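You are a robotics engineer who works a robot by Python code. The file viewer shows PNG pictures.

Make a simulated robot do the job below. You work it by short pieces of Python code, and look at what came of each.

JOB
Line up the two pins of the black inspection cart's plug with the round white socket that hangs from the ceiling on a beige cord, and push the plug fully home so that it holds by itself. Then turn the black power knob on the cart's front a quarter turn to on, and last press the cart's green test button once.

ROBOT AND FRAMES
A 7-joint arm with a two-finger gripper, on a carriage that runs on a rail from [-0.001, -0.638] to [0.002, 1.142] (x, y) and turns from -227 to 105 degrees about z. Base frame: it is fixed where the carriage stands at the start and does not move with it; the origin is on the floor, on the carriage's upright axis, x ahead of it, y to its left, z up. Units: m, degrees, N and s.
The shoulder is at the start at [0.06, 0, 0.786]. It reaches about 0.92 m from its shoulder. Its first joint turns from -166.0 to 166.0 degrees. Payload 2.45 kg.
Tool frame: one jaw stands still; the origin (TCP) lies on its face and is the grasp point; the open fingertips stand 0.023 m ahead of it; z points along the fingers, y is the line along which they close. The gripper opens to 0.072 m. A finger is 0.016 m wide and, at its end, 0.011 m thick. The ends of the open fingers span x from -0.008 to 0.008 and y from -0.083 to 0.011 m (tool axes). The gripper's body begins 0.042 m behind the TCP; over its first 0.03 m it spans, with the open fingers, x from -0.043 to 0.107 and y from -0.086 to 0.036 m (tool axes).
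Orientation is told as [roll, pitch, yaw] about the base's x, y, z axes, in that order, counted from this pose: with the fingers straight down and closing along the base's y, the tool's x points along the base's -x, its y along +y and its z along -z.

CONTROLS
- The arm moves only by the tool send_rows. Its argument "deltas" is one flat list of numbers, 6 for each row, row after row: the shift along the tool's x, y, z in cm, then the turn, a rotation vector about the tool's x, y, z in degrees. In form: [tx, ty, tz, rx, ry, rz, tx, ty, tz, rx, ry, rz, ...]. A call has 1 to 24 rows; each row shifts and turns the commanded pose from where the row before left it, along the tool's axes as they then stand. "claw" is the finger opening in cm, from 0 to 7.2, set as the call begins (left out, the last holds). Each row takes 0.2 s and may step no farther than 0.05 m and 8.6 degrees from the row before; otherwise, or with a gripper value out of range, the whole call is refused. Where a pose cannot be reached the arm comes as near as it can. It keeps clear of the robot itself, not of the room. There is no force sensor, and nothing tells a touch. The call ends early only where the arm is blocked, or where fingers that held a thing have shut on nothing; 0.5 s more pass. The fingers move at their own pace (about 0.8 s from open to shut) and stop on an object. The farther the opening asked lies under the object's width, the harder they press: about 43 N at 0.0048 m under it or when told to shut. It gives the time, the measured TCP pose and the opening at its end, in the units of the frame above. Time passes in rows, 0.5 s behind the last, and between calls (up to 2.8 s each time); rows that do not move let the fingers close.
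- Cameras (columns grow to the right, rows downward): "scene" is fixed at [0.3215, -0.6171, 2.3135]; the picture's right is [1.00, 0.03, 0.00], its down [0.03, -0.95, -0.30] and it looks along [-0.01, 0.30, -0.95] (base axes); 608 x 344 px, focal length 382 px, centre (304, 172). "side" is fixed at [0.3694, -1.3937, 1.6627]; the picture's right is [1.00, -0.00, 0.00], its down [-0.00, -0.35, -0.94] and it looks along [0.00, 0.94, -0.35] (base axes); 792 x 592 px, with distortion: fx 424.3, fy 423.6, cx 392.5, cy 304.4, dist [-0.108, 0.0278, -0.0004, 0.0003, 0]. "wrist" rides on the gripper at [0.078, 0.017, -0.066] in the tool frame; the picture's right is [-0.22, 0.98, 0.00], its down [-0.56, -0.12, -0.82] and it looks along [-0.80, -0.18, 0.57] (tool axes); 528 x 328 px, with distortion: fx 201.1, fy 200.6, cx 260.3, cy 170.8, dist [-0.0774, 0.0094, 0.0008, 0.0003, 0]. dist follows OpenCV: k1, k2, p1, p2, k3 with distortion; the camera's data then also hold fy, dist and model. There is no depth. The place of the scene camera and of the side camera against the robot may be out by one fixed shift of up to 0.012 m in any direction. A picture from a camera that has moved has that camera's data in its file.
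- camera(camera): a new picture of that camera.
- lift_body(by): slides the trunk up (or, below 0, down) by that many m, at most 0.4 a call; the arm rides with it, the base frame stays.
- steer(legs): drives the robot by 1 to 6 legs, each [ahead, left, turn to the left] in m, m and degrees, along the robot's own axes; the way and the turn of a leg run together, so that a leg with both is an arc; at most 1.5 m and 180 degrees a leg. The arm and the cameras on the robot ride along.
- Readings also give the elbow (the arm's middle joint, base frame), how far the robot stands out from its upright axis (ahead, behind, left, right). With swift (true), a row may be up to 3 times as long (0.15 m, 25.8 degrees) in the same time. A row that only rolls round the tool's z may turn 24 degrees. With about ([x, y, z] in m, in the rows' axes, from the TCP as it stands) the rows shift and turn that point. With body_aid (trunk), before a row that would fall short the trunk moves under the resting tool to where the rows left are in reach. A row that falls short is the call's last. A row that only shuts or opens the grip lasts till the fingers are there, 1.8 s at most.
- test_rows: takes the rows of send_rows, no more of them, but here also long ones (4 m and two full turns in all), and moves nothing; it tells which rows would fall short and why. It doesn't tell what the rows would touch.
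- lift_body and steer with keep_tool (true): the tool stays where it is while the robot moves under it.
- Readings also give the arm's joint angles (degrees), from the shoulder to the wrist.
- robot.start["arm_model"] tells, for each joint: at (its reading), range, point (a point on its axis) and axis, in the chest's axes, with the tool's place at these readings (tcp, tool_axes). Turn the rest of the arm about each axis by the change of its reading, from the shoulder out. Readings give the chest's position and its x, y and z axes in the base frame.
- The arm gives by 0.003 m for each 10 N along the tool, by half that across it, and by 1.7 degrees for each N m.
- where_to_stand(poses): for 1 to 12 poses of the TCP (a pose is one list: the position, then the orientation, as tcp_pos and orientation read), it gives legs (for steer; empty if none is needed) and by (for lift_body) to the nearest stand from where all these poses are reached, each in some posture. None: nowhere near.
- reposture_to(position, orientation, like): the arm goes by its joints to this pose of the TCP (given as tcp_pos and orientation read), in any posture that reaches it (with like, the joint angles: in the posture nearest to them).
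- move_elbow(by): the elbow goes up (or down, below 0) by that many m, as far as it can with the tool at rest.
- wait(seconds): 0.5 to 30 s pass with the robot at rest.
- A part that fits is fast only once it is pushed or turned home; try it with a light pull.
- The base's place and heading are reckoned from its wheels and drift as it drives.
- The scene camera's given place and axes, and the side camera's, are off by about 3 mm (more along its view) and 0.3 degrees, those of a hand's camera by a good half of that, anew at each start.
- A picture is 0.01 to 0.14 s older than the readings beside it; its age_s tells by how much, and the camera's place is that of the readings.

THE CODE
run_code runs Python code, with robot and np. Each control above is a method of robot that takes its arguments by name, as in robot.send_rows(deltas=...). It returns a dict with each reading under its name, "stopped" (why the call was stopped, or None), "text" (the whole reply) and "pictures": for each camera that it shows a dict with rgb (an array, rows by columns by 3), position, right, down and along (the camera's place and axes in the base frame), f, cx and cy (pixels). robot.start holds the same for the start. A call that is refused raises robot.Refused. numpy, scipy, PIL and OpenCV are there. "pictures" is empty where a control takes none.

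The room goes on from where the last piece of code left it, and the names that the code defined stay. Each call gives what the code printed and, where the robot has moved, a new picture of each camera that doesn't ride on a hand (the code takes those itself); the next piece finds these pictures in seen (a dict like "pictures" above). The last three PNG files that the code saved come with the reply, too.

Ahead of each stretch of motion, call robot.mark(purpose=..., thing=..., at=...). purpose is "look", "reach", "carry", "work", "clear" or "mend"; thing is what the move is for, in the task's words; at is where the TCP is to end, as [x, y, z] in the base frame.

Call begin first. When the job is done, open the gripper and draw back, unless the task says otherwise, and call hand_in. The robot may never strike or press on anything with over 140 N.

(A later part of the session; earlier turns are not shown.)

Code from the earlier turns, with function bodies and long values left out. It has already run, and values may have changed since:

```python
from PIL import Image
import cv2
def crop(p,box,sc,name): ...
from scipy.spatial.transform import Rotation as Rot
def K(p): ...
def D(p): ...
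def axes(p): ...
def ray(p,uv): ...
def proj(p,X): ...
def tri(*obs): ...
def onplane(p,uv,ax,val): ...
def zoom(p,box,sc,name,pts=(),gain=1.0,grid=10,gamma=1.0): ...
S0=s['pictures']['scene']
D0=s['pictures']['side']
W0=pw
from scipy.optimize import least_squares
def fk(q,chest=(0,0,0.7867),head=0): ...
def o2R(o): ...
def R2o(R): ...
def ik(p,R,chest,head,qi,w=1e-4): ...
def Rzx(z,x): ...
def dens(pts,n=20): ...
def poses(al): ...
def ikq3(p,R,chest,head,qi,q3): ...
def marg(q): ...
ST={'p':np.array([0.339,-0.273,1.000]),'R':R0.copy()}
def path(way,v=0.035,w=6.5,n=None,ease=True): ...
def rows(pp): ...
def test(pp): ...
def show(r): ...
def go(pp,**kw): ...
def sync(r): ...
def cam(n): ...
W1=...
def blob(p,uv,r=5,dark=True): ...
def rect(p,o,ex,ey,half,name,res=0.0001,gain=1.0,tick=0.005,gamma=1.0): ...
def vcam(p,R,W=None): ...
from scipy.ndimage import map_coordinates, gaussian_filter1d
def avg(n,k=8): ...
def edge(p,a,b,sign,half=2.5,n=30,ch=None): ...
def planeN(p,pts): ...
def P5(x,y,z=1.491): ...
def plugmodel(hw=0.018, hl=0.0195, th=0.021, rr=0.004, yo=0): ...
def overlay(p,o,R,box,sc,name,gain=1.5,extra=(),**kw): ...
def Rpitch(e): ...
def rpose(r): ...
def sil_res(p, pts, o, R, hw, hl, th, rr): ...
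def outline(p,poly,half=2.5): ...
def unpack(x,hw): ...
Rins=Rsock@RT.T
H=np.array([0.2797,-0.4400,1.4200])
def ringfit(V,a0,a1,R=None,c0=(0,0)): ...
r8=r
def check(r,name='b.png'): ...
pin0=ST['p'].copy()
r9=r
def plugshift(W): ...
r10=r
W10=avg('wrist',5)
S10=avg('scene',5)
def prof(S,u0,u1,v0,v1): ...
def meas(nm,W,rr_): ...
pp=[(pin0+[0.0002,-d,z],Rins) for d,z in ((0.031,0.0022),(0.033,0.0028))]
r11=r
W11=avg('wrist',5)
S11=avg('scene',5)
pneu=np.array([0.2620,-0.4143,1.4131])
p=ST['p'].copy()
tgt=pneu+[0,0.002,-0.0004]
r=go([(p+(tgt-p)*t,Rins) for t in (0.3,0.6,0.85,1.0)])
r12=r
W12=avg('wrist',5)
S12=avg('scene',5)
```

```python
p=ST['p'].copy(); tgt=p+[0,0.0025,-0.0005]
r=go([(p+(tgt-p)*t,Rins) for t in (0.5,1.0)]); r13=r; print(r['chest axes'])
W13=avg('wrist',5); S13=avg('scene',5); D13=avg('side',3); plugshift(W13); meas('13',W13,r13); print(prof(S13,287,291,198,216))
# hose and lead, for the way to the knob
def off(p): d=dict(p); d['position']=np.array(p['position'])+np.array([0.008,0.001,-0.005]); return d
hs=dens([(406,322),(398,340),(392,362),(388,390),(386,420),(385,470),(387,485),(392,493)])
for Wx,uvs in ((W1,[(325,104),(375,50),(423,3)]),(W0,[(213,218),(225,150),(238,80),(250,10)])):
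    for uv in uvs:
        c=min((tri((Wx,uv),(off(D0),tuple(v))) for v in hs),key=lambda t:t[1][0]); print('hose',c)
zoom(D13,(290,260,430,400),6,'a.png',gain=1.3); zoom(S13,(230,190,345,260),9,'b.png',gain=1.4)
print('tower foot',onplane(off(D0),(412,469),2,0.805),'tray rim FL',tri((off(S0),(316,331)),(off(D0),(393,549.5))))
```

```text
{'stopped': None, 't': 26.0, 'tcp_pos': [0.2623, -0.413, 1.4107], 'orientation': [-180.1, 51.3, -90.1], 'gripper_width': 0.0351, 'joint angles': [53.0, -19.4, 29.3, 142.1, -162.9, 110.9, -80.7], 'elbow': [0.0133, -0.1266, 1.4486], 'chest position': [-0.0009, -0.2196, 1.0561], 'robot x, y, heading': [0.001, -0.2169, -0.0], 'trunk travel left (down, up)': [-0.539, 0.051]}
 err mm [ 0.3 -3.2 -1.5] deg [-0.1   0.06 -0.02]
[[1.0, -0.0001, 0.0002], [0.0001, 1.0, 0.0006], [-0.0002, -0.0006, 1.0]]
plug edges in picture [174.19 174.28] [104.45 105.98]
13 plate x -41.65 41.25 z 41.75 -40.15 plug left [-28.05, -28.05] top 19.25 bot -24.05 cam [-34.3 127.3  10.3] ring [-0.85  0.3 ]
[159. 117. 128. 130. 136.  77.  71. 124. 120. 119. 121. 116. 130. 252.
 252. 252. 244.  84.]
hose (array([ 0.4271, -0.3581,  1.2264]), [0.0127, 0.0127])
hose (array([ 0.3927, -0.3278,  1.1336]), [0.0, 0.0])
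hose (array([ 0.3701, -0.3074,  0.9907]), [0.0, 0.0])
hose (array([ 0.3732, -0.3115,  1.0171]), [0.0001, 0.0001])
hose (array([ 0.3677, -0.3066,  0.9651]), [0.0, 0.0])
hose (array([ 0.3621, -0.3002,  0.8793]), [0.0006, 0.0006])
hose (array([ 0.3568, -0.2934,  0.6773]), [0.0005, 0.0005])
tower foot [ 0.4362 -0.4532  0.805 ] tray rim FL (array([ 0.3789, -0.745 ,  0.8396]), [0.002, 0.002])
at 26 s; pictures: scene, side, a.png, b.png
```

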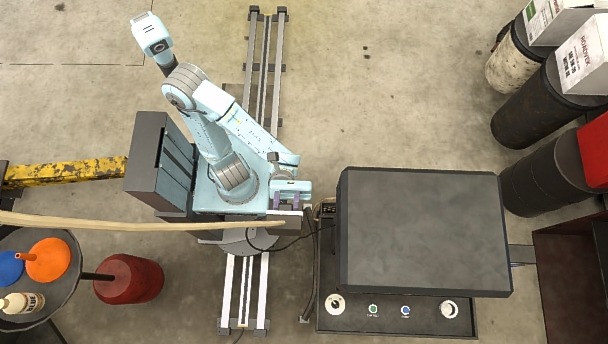

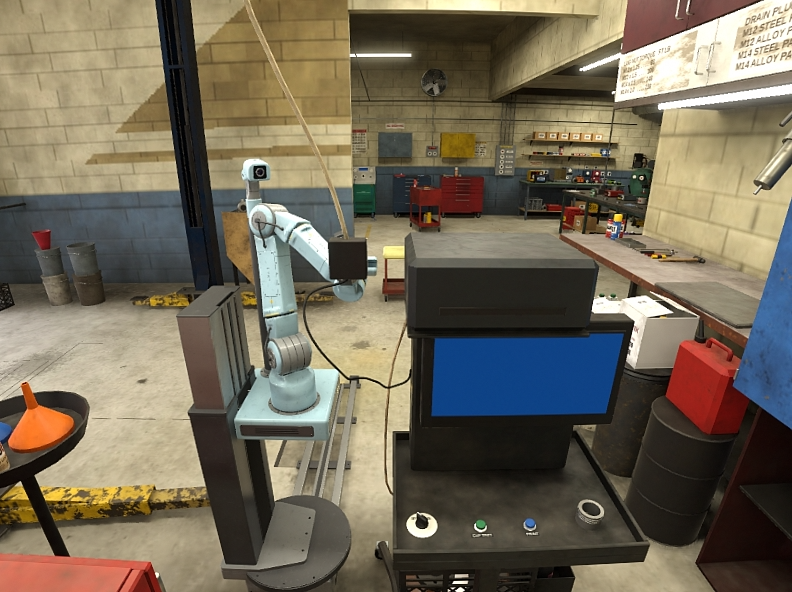

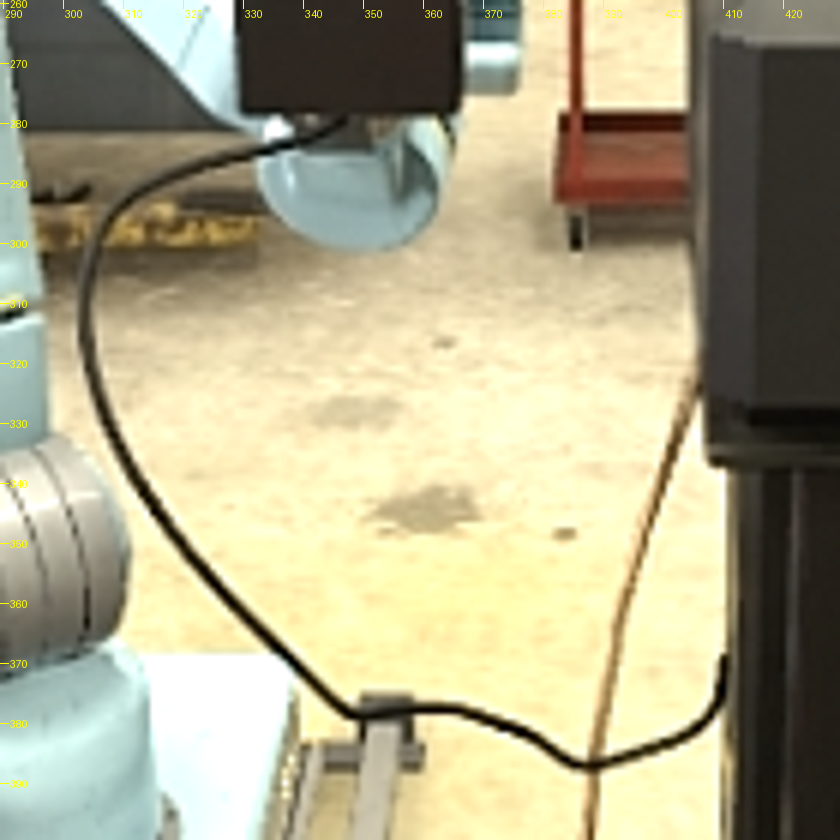

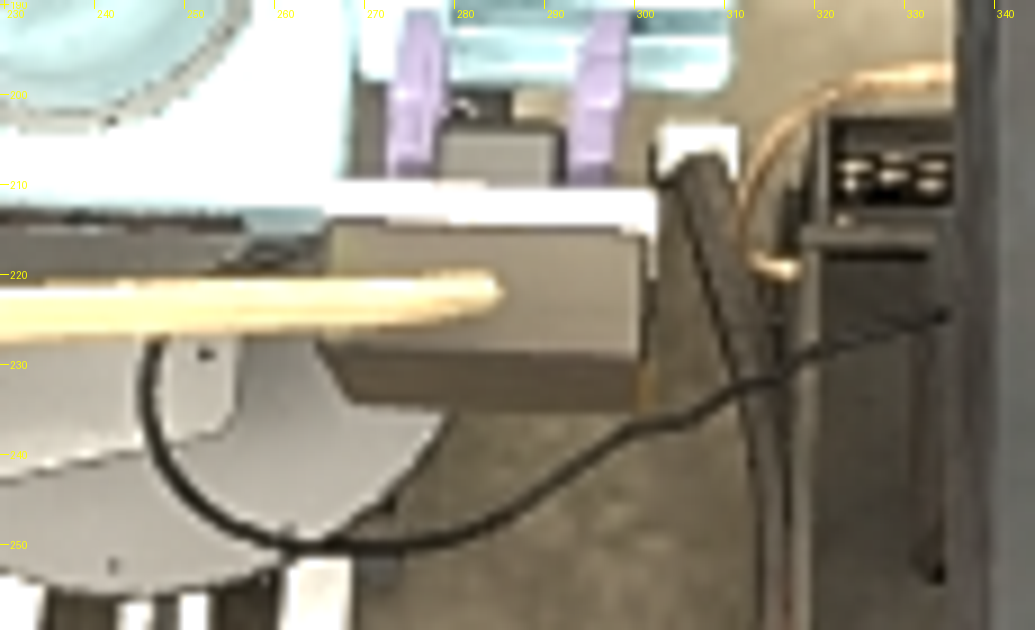

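```python
def Rdown(az): a=np.radians(az); return Rzx((0,0,-1),(np.cos(a),np.sin(a),0))
def roll(R,a): return R@Rot.from_euler('z',a,degrees=True).as_matrix()
p=ST['p'].copy()
first=[(p,Rins),(p+[-0.0025,0.004,-0.001],Rins)]
keep=dict(ST); ST['p']=first[-1][0]
rest=path([([0.258,-0.375,1.402],Rpitch(29)),([0.26,-0.33,1.375],roll(Rpitch(3),10)),([0.264,-0.28,1.285],roll(Rpitch(-45),50)),([0.265,-0.245,1.185],Rdown(180))],v=0.035,w=8.0)
ST.update(keep); pp=first+rest; t=test(pp[:24]); print(len(pp),t)
d=np.array(rows(pp)).reshape(-1,6); print(np.linalg.norm(d[:,3:],axis=1).max(),np.linalg.norm(d[:,:3],axis=1).max())
body=np.array([(x,y,z) for x in(-.043,.107) for y in(-.086,.036) for z in(-.042,-.072)]+[(x,y,0.023) for x in(-.008,.008) for y in (0.011,-0.06)])
for a,R in pp[::2]:
    X=a+body@R.T; print(a.round(3),X.min(0).round(3),X.max(0).round(3))
```

```text
23 every row is in reach
8.203289764478638 2.2987021577403195
[ 0.262 -0.41   1.412] [ 0.226 -0.433  1.334] [ 0.348 -0.287  1.47 ]
[ 0.259 -0.392  1.407] [ 0.223 -0.415  1.331] [ 0.345 -0.272  1.472]
[ 0.258 -0.355  1.392] [ 0.219 -0.379  1.327] [ 0.346 -0.251  1.483]
[ 0.26  -0.332  1.377] [ 0.207 -0.356  1.323] [ 0.352 -0.251  1.492]
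[ 0.261 -0.316  1.357] [ 0.193 -0.342  1.312] [ 0.356 -0.236  1.496]
[ 0.262 -0.302  1.335] [ 0.179 -0.336  1.299] [ 0.358 -0.215  1.487]
[ 0.263 -0.291  1.31 ] [ 0.167 -0.334  1.286] [ 0.357 -0.2    1.464]
[ 0.264 -0.28   1.285] [ 0.159 -0.346  1.259] [ 0.352 -0.19   1.431]
[ 0.264 -0.27   1.26 ] [ 0.155 -0.352  1.233] [ 0.346 -0.186  1.391]
[ 0.265 -0.26   1.233] [ 0.154 -0.351  1.207] [ 0.336 -0.19   1.345]
[ 0.265 -0.251  1.206] [ 0.156 -0.343  1.181] [ 0.322 -0.199  1.296]
[ 0.265 -0.245  1.185] [ 0.158 -0.331  1.162] [ 0.308 -0.209  1.257]
at 26 s; pictures: scene, side
```

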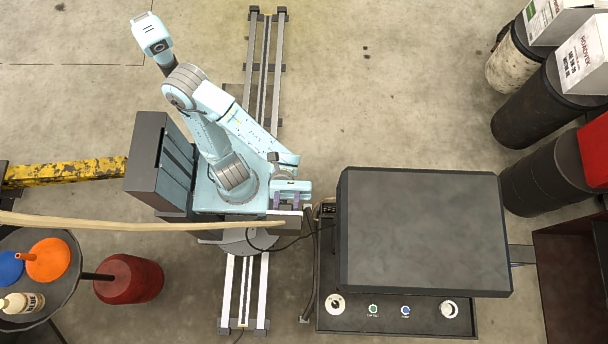

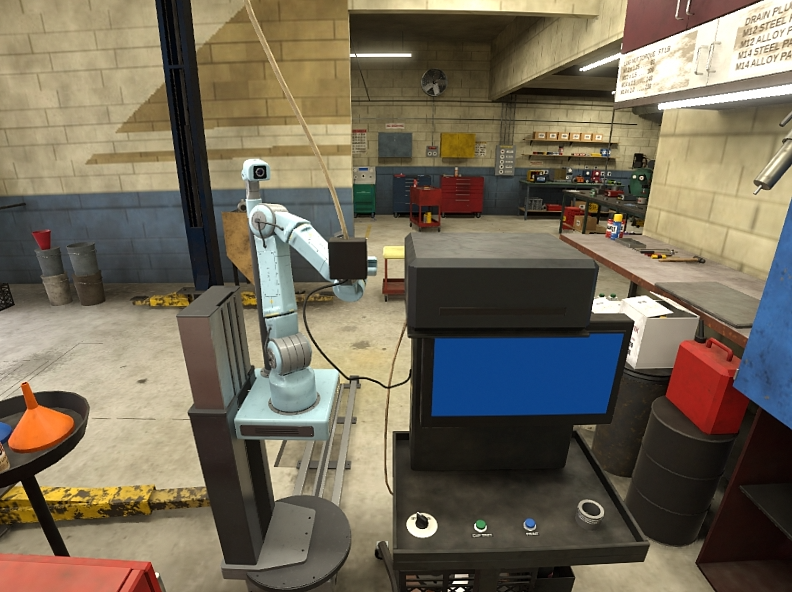

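```python
robot.mark(purpose='clear',thing="the cart's plug",at=[0.265,-0.245,1.185])
r=go(pp[:1],claw=5.0)
if r['gripper_width']>0.042:
    r=go(pp[1:6]); r14=r; W14=avg('wrist',5)
    rect(vcam(*rpose(r),W14),H,(-1,0,0),(0,0,1),0.05,'a.png',gain=1.2,gamma=0.7)
    if not r['stopped']:
        r=go(pp[6:]); r15=r; W15=avg('wrist',3); S15=avg('scene',5); D15=avg('side',5)
        print(prof(S15,287,291,198,216)); zoom(S15,(230,175,345,260),9,'b.png',gain=1.2); zoom(W15,(0,0,528,328),2,'c.png',grid=50)
        print(r['text'])
```

```text
{'stopped': None, 't': 26.8, 'tcp_pos': [0.2614, -0.4095, 1.4101], 'orientation': [-179.7, 51.3, -90.0], 'gripper_width': 0.0498, 'joint angles': [53.0, -19.4, 29.7, 142.1, -162.6, 111.3, -81.1], 'elbow': [0.0133, -0.1266, 1.4486], 'chest position': [-0.0011, -0.2191, 1.0559], 'robot x, y, heading': [0.001, -0.2168, -0.0], 'trunk travel left (down, up)': [-0.539, 0.051]}
 err mm [-0.6  0.3 -2.1] deg [-0.1  -0.19 -0.23]
{'stopped': None, 't': 30.2, 'tcp_pos': [0.262, -0.3441, 1.3826], 'orientation': [-156.9, 77.0, -66.7], 'gripper_width': 0.0498, 'joint angles': [76.2, -46.1, 45.3, 135.0, -97.1, 56.4, -78.4], 'elbow': [0.0213, 0.0532, 1.356], 'chest position': [-0.0006, -0.2191, 1.056], 'robot x, y, heading': [0.001, -0.2169, -0.0], 'trunk travel left (down, up)': [-0.539, 0.051]}
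 err mm [ 2.8 -1.9 -2.5] deg [-0.28 -0.03 -0.21]
{'stopped': None, 't': 34.1, 'tcp_pos': [0.2674, -0.246, 1.1829], 'orientation': [-0.1, 0.1, -0.3], 'gripper_width': 0.0498, 'joint angles': [82.4, -36.5, 41.7, 132.2, -4.1, 92.9, -79.6], 'elbow': [0.0542, -0.0003, 1.4011], 'chest position': [-0.0004, -0.219, 1.0559], 'robot x, y, heading': [0.001, -0.2169, -0.0], 'trunk travel left (down, up)': [-0.539, 0.051]}
 err mm [ 2.4 -1.  -2.1] deg [-0.1  0.1 -0.3]
[115. 116. 117. 115. 120.  68.  72. 124. 119. 120. 121. 116. 130. 251.
 252. 252. 244.  85.]
t: 34.1
tcp_pos: [0.2674, -0.246, 1.1829]
orientation: [-0.1, 0.1, -0.3]
gripper_width: 0.0498
joint angles: [82.4, -36.5, 41.7, 132.2, -4.1, 92.9, -79.6]
elbow: [0.0542, -0.0003, 1.4011]
joints allow a turn about the tool's z of: [360.0, -10.0]
trunk travel left (down, up): [-0.539, 0.051]
robot x, y, heading: [0.001, -0.2169, -0.0]
stands out: [0.328, 0.228, 1.571, 0.629]
chest position: [-0.0004, -0.219, 1.0559]
chest axes: [[1.0, 0.0, -0.0003], [0.0, 1.0, 0.0], [0.0003, 0.0, 1.0]]
at 34 s; pictures: scene, side, a.png, b.png, c.png
```

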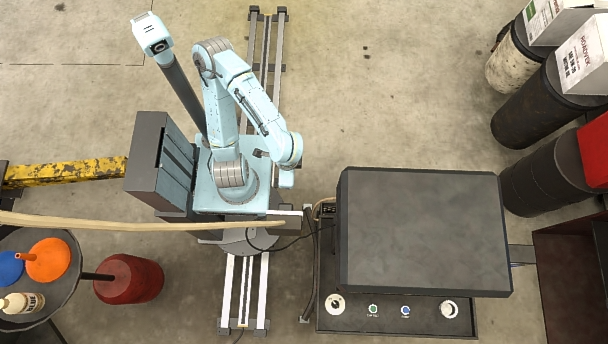

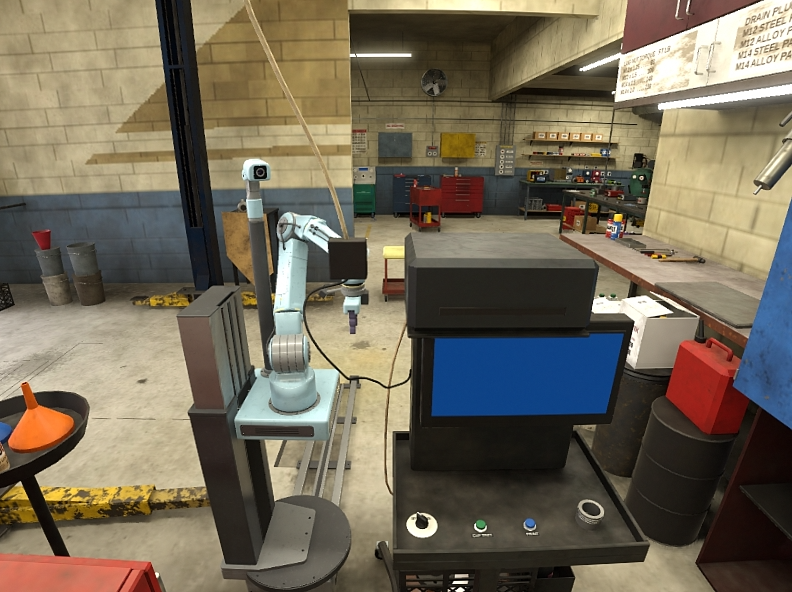

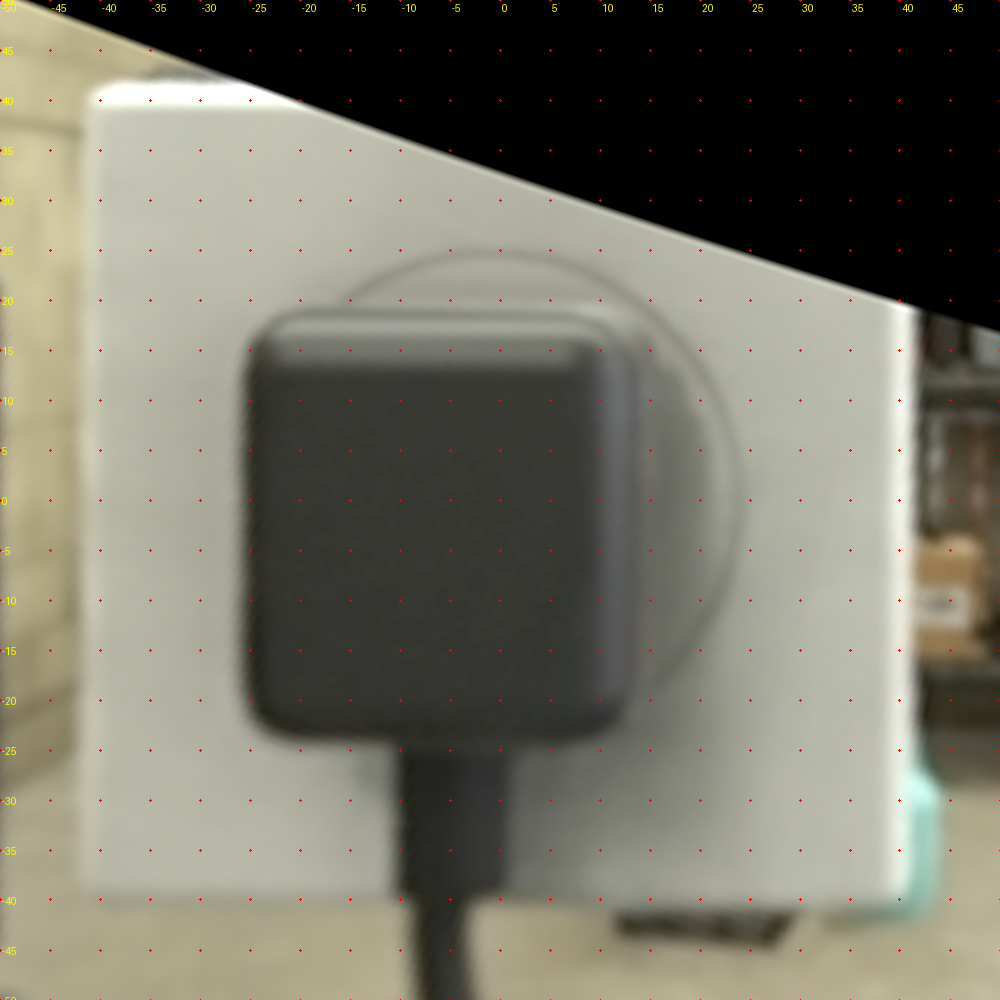

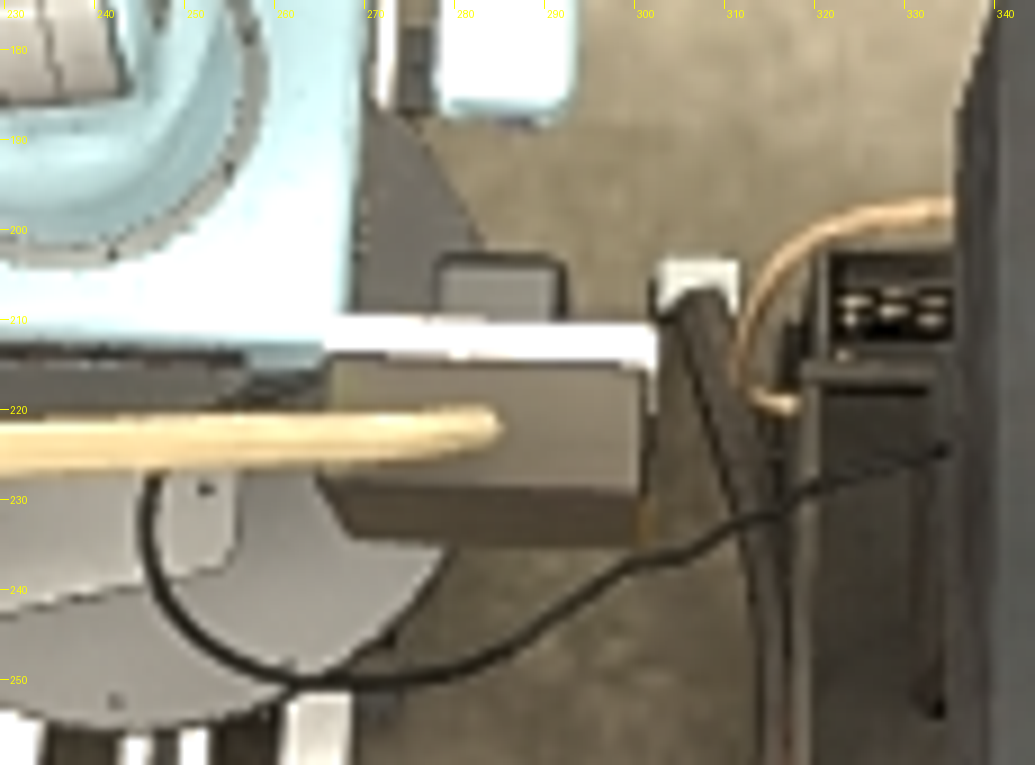

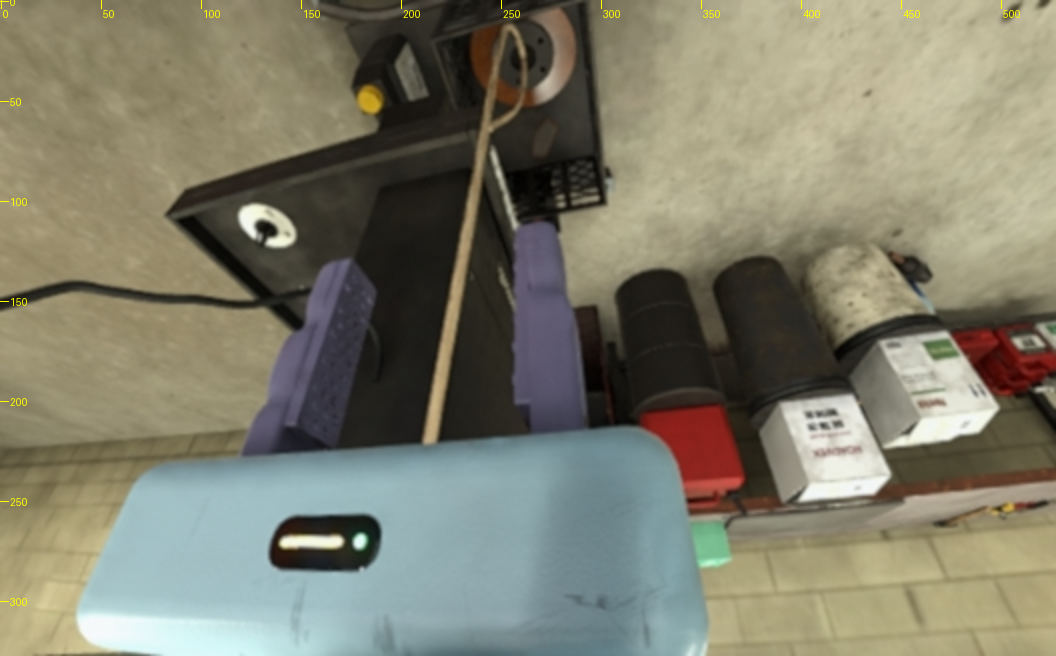

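```python
print('dial',tri((W15,(133.5,112.5)),(W0,(83.5,142)),(off(S0),(334.3,304)),(off(D0),(421.5,524.8))))
robot.mark(purpose='reach',thing="the black power knob",at=[0.448,-0.652,0.843])
r=robot.lift_body(by=-0.4); show(r)
if not r['stopped'] and r['chest position'][2]<0.67:
    r=robot.steer(legs=[[0,-0.41,0]]); show(r)
print(r['text'])
r16=r; sync(r); W16=avg('wrist',3); zoom(W16,(0,0,528,328),2,'a.png',grid=50)
```

```text
dial (array([ 0.4475, -0.6511,  0.8077]), [0.002, 0.0005, 0.0041, 0.0029])
{'stopped': None, 't': 39.5, 'tcp_pos': [0.2674, -0.2464, 0.7848], 'orientation': [-0.1, 0.1, -0.2], 'gripper_width': 0.0498, 'joint angles': [82.5, -36.6, 41.6, 132.2, -4.1, 93.0, -79.9], 'elbow': [0.0568, 0.0025, 1.0008], 'chest position': [0.0003, -0.2187, 0.6563], 'robot x, y, heading': [0.001, -0.2169, -0.0], 'trunk travel left (down, up)': [-0.139, 0.451]}
{'stopped': None, 't': 42.2, 'tcp_pos': [0.2641, -0.663, 0.7832], 'orientation': [-0.1, 0.1, -0.8], 'gripper_width': 0.0498, 'joint angles': [82.5, -36.7, 41.6, 132.2, -4.0, 93.0, -79.9], 'elbow': [0.0598, -0.4126, 0.9994], 'chest position': [-0.0026, -0.6334, 0.6556], 'robot x, y, heading': [-0.0002, -0.6319, -0.7], 'trunk travel left (down, up)': [-0.139, 0.451]}
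t: 42.2
tcp_pos: [0.2641, -0.663, 0.7832]
orientation: [-0.1, 0.1, -0.8]
gripper_width: 0.0498
joint angles: [82.5, -36.7, 41.6, 132.2, -4.0, 93.0, -79.9]
elbow: [0.0598, -0.4126, 0.9994]
trunk travel left (down, up): [-0.139, 0.451]
robot x, y, heading: [-0.0002, -0.6319, -0.7]
stands out: [0.327, 0.228, 1.987, 0.218]
chest position: [-0.0026, -0.6334, 0.6556]
chest axes: [[0.9999, -0.0124, 0.0], [0.0124, 0.9999, 0.0], [0.0, 0.0, 1.0]]
at 42 s; pictures: scene, side, a.png
```

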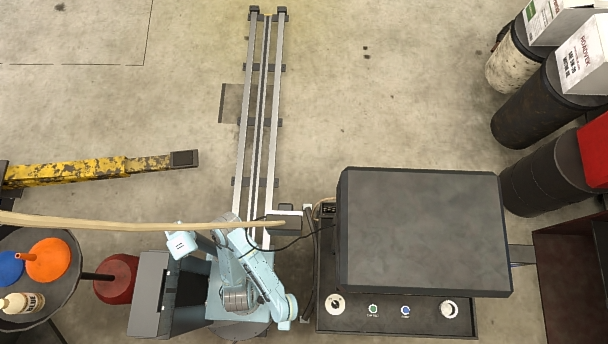

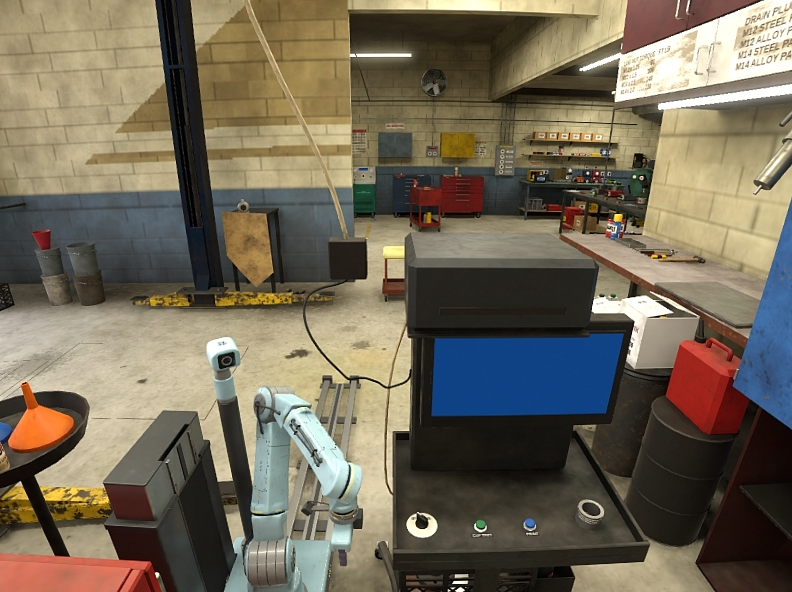

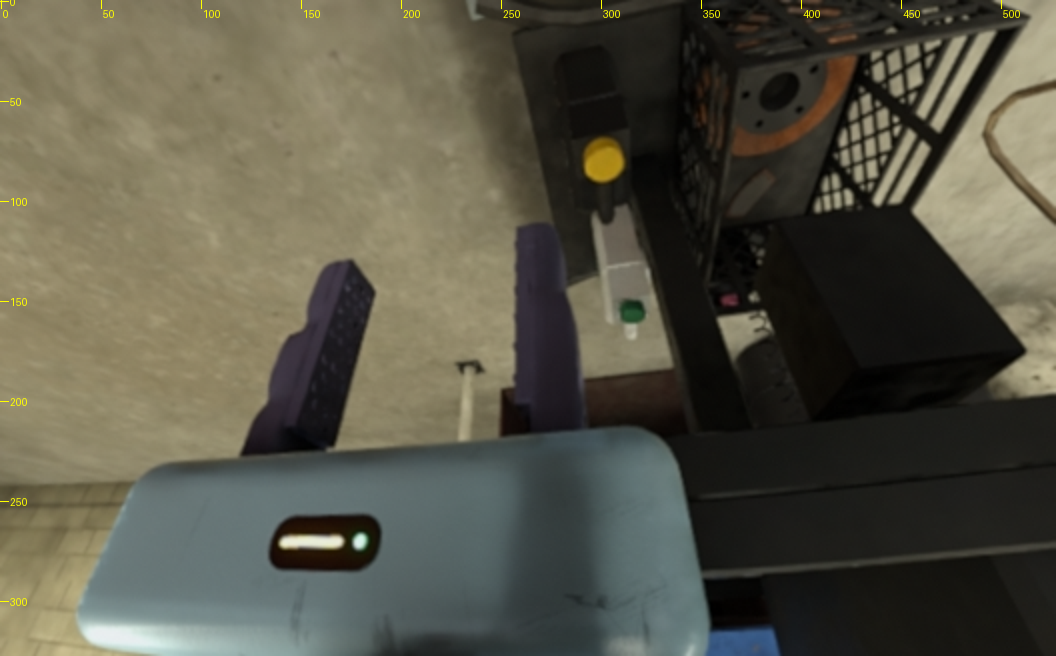

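```python
pk=np.array([0.449,-0.629,0.888])
pp=path([([0.295,-0.66,0.875],Rdown(165)),([0.37,-0.648,0.905],Rdown(148)),(pk,Rdown(135))],v=0.035,w=7)
KN=np.array([0.4475,-0.6511,0.842])
turn=[(KN+0.005*Rdown(a)[:,1],Rdown(a)) for a in (135,112,90,68,45,40)]
t=test(pp+turn); print(len(pp),t)
if 'every row' in t:
    r=go(pp,claw=4.0); r17=r; W17=avg('wrist',6); D17=avg('side',4); S17=avg('scene',3)
    V17=vcam(*rpose(r),W17)
    zoom(W17,(0,0,528,328),2,'a.png',grid=50); rect(V17,(0.4475,-0.6511,0.808),(1,0,0),(0,1,0),0.05,'b.png',gamma=0.7); zoom(D17,(370,400,520,560),6,'c.png',gain=1.2)
```

```text
9 every row is in reach
{'stopped': None, 't': 44.5, 'tcp_pos': [0.4504, -0.6291, 0.8874], 'orientation': [0.1, -0.2, -45.0], 'gripper_width': 0.0399, 'joint angles': [117.5, -40.1, 70.6, 90.9, -6.7, 126.9, -43.8], 'elbow': [0.2103, -0.4288, 0.975], 'chest position': [-0.0026, -0.6339, 0.6558], 'robot x, y, heading': [-0.0002, -0.6324, -0.7], 'trunk travel left (down, up)': [-0.139, 0.451]}
 err mm [ 1.4 -0.1 -0.6] deg [-0.07 -0.21  0.  ]
at 44 s; pictures: scene, side, a.png, b.png, c.png
```

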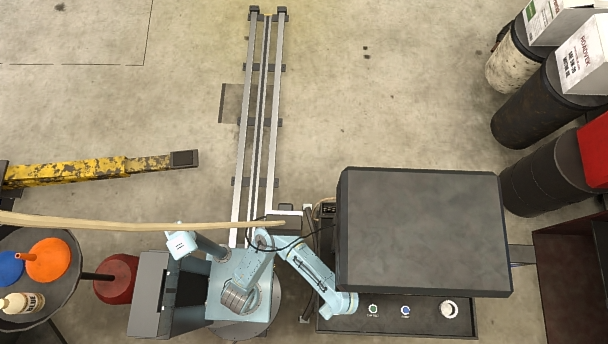

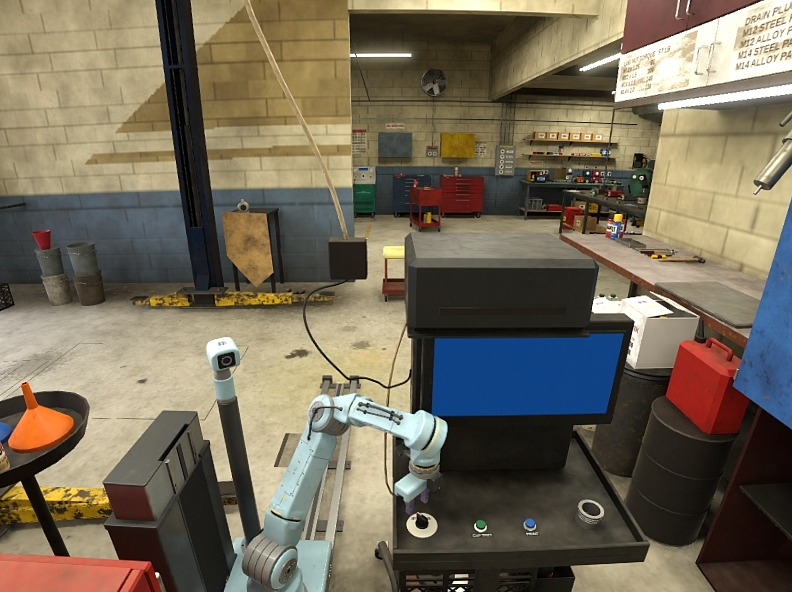

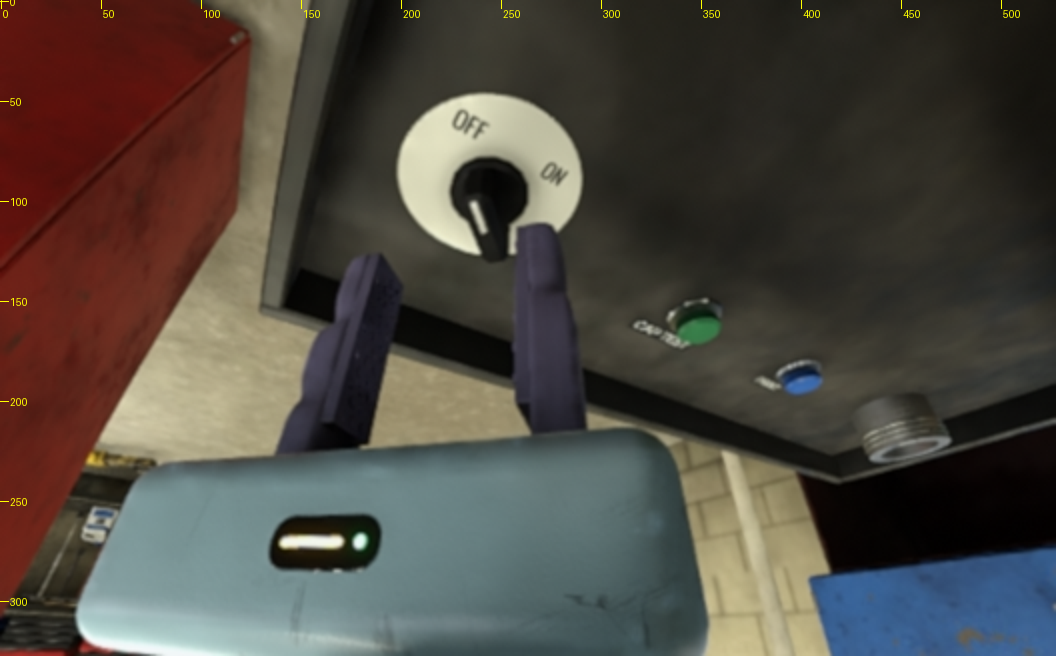

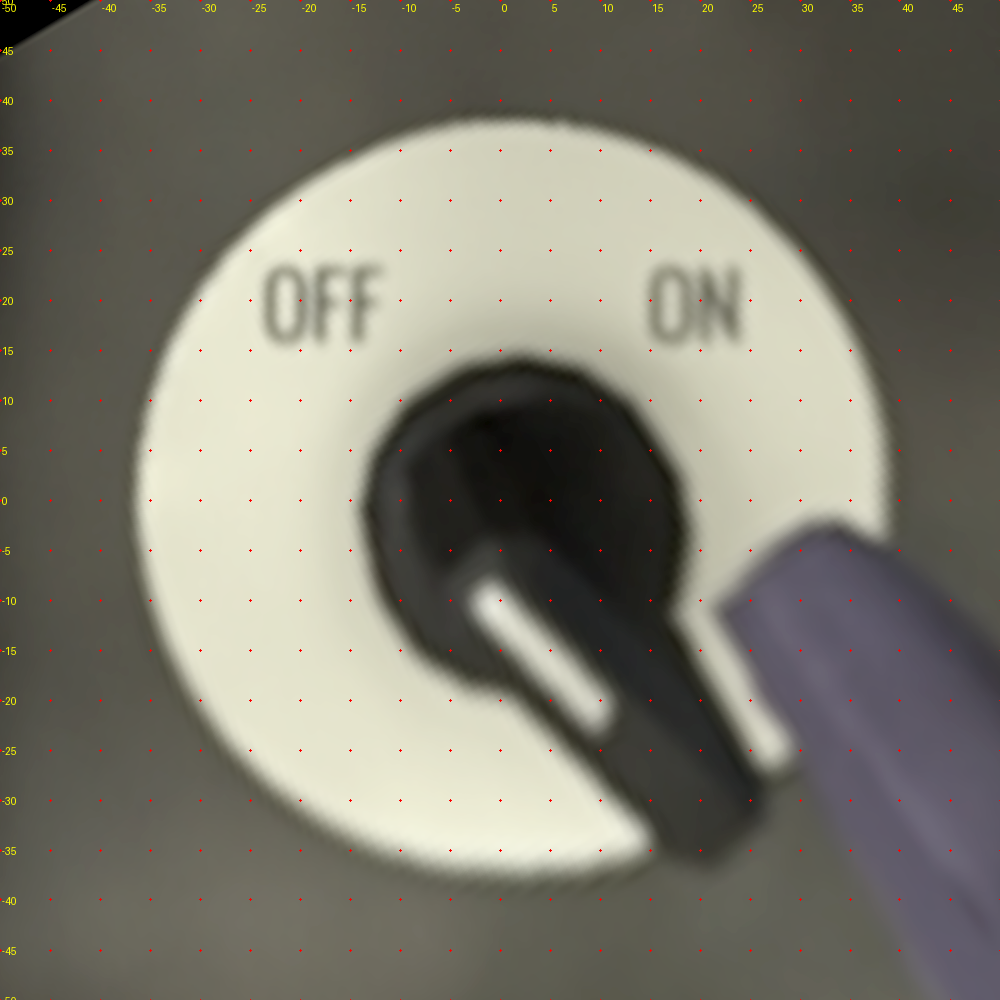

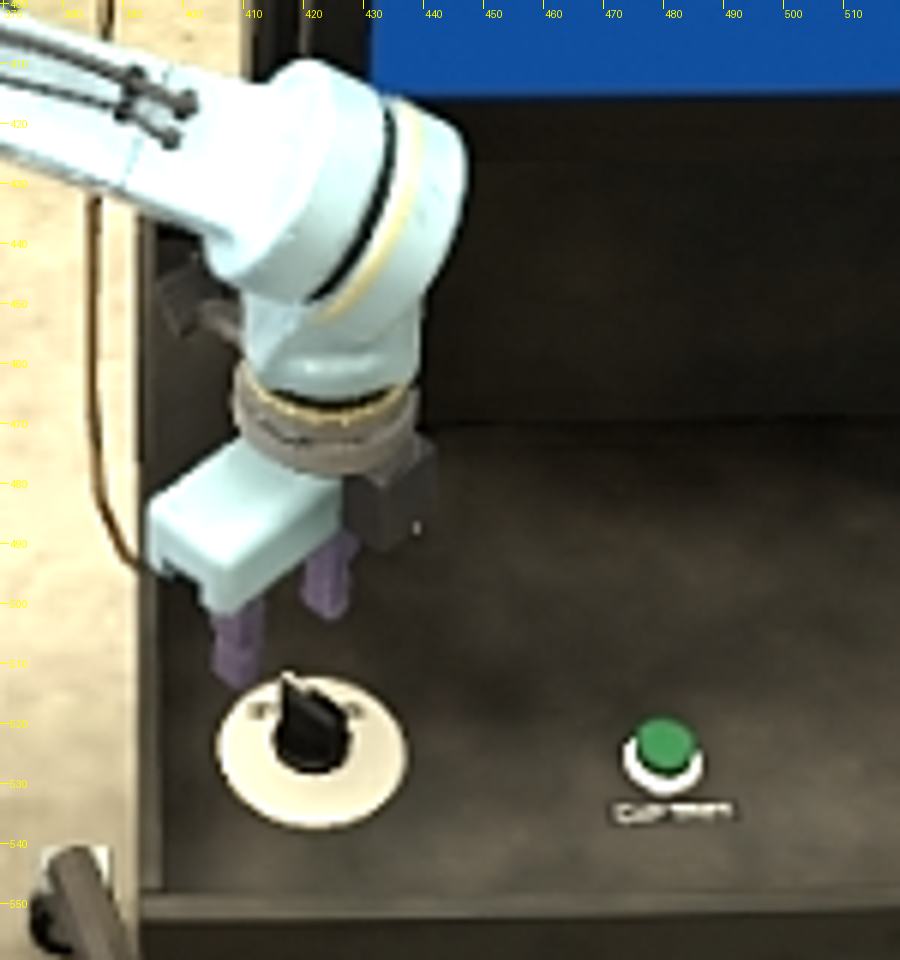

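```python
def circ(V,c,z,R0_,a0=0,a1=360,half=4,sg=-1,ch=None):
    im=rect(V,(c[0],c[1],z),(1,0,0),(0,1,0),0.05,None).astype(float); im=im.mean(2) if ch is None else im@np.array(ch,float); im=cv2.GaussianBlur(im,(0,0),3); pts=[]
    for a in np.radians(np.linspace(a0,a1,70)):
        rr=np.arange(R0_-half,R0_+half,0.05); x=rr*np.cos(a); y=rr*np.sin(a)
        v=np.gradient(map_coordinates(im,[499.5-y*10,499.5+x*10],order=1))*sg; i=v.argmax(); pts.append([x[i],y[i]])
    pts=np.array(pts); q=least_squares(lambda x:np.linalg.norm(pts-x[:2],axis=1)-x[2],[0,0,R0_],loss='soft_l1',f_scale=0.2); return q.x.round(2),np.median(np.abs(q.fun)).round(2)
c=(0.4475,-0.6511)
for nm,V,a0,a1 in (('W17',V17,0,280),('side',off(D0),140,450),('scene',off(S0),0,360),('W0',W0,-20,250),('W15',W15,0,360)):
    print(nm,circ(V,c,0.808,37.7,a0,a1,half=7))
a=np.radians(135); ex=np.array([np.cos(a),np.sin(a),0]); ey=np.array([np.sin(a),-np.cos(a),0])
rect(V17,(0.4487,-0.6507,0.836),ey,ex,0.03,'a.png',gamma=0.5,res=0.00007)
zoom(W0,(58,122,110,165),18,'b.png',gamma=0.6,grid=5)
g17=(348.8,163.5); zoom(W17,(325,140,370,180),18,'c.png',gamma=0.7,grid=5,pts=[g17])
print('green',tri((V17,g17),(off(D0),(480.2,523.3)),(off(S0),(372.7,308.3))))
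print('pointer tip',tri((V17,(235,99.5)),(off(D0),(417.2,512))))
```

```text
W17 (array([ 1.24,  0.33, 37.41]), np.float64(0.07))
side (array([ 2.8 ,  1.66, 37.38]), np.float64(0.24))
scene (array([-2.36, -1.23, 37.65]), np.float64(0.3))
W0 (array([ 1.93, -1.54, 38.12]), np.float64(0.44))
W15 (array([ 1.7 ,  1.02, 38.06]), np.float64(0.8))
green (array([ 0.5871, -0.6607,  0.8197]), [0.0014, 0.003, 0.0035])
pointer tip (array([ 0.4382, -0.6394,  0.8385]), [0.0015, 0.0015])
at 44 s; pictures: a.png, b.png, c.png
```

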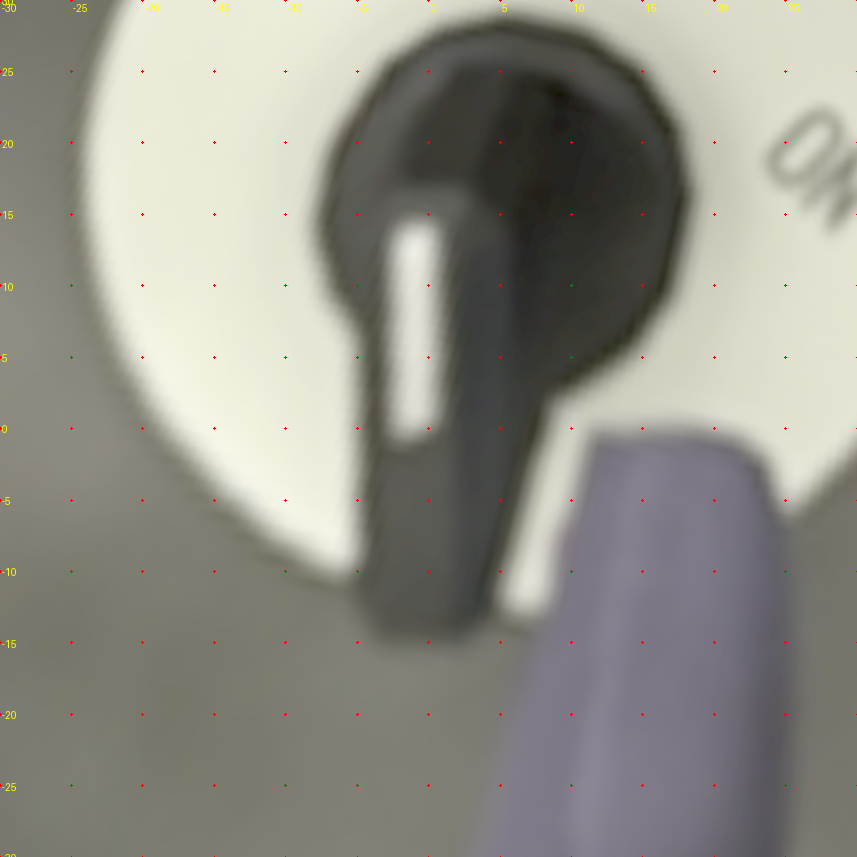

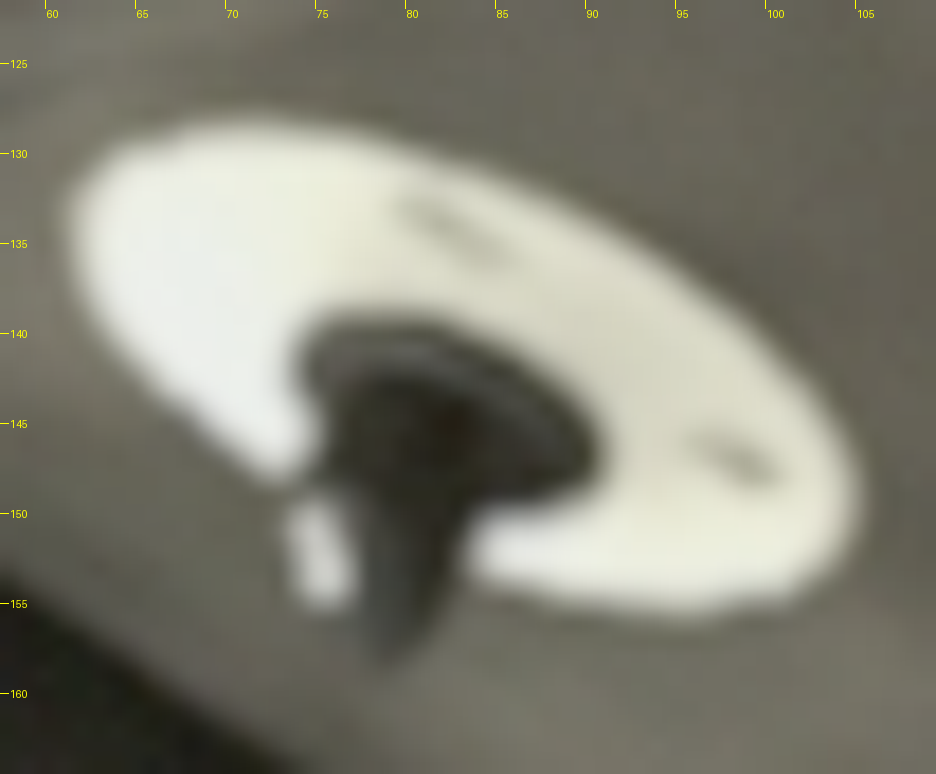

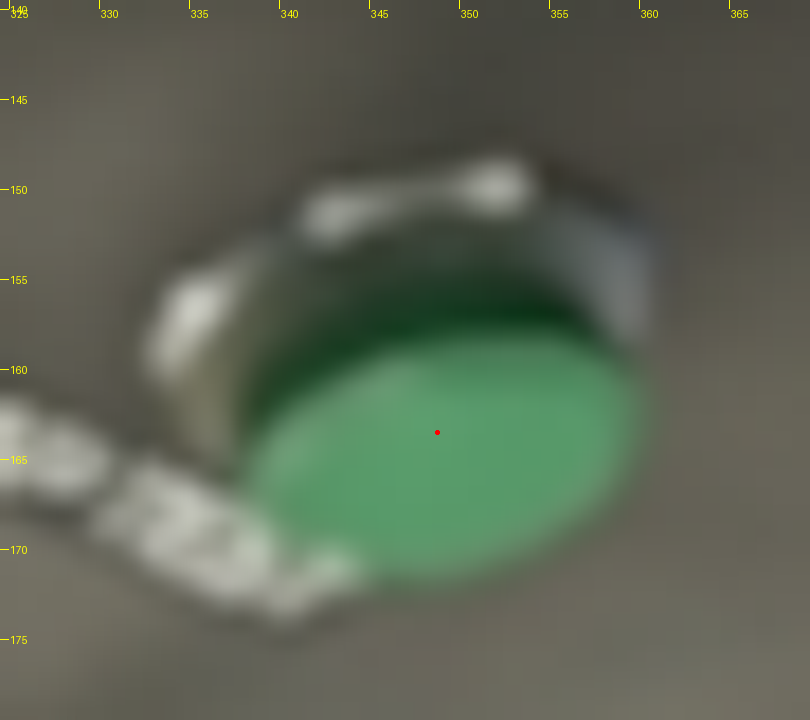

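```python
zoom(S0,(495,230,550,280),14,'c.png',gain=2,grid=5)
X=tri((off(S0),(537,263)),(off(D0),(633,321)))[0]; print('monitor top front right',X,'bottom left',onplane(off(D0),(421,427),1,X[1]))
KN=np.array([0.4487,-0.6508,0.8415]); eoff=np.array(r17['tcp_pos'])-ST['p']
Rk=Rdown(134.3); pk2=KN+0.0050*Rk[:,1]-eoff*[1,1,0]
pp=path([(KN+0.0085*Rk[:,1]+0.002*Rk[:,0]+[0,0,0.018]-eoff*[1,1,0],Rk),(pk2,Rk)],v=0.016)
t=test(pp); print(len(pp),t)
robot.mark(purpose='reach',thing="the black power knob",at=[float(x) for x in pk2.round(4)])
r=go(pp,claw=2.4); r18=r; W18=avg('wrist',5); V18=vcam(*rpose(r),W18)
print('dial',circ(V18,c,0.808,37.7,70,200,half=6))
zoom(W18,(150,40,400,240),4,'a.png',gamma=0.6); rect(V18,(0.4487,-0.6508,0.837),ey,ex,0.03,'b.png',gamma=0.5,res=0.00007)
p_,R_=rpose(r); print('axis in tool',R_.T@(KN-p_)); print(r['text'])
```

```text
monitor top front right [ 0.9359 -0.5216  1.287 ] bottom left [ 0.4518 -0.5216  1.0023]
5 every row is in reach
{'stopped': None, 't': 45.9, 'tcp_pos': [0.4544, -0.6477, 0.8421], 'orientation': [0.2, 0.1, -45.4], 'gripper_width': 0.0238, 'joint angles': [120.2, -43.7, 71.5, 98.1, 1.1, 119.2, -44.9], 'elbow': [0.2309, -0.4213, 0.9631], 'chest position': [-0.0026, -0.6335, 0.6559], 'robot x, y, heading': [-0.0003, -0.6323, -0.7], 'trunk travel left (down, up)': [-0.139, 0.451]}
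 err mm [ 3.5 -0.5  0.6] deg [ 0.21 -0.07  0.3 ]
dial (array([ 1.6 , -0.97, 37.58]), np.float64(0.03))
axis in tool [ 0.00179394 -0.00623729  0.00058136]
t: 45.9
tcp_pos: [0.4544, -0.6477, 0.8421]
orientation: [0.2, 0.1, -45.4]
gripper_width: 0.0238
joint angles: [120.2, -43.7, 71.5, 98.1, 1.1, 119.2, -44.9]
elbow: [0.2309, -0.4213, 0.9631]
joints allow a turn about the tool's z of: [270.0, -180.0]
trunk travel left (down, up): [-0.139, 0.451]
robot x, y, heading: [-0.0003, -0.6323, -0.7]
stands out: [0.514, 0.228, 1.987, 0.219]
chest position: [-0.0026, -0.6335, 0.6559]
chest axes: [[0.9999, -0.0121, 0.0], [0.0121, 0.9999, -0.0006], [0.0, 0.0006, 1.0]]
at 46 s; pictures: scene, side, c.png, a.png, b.png
```

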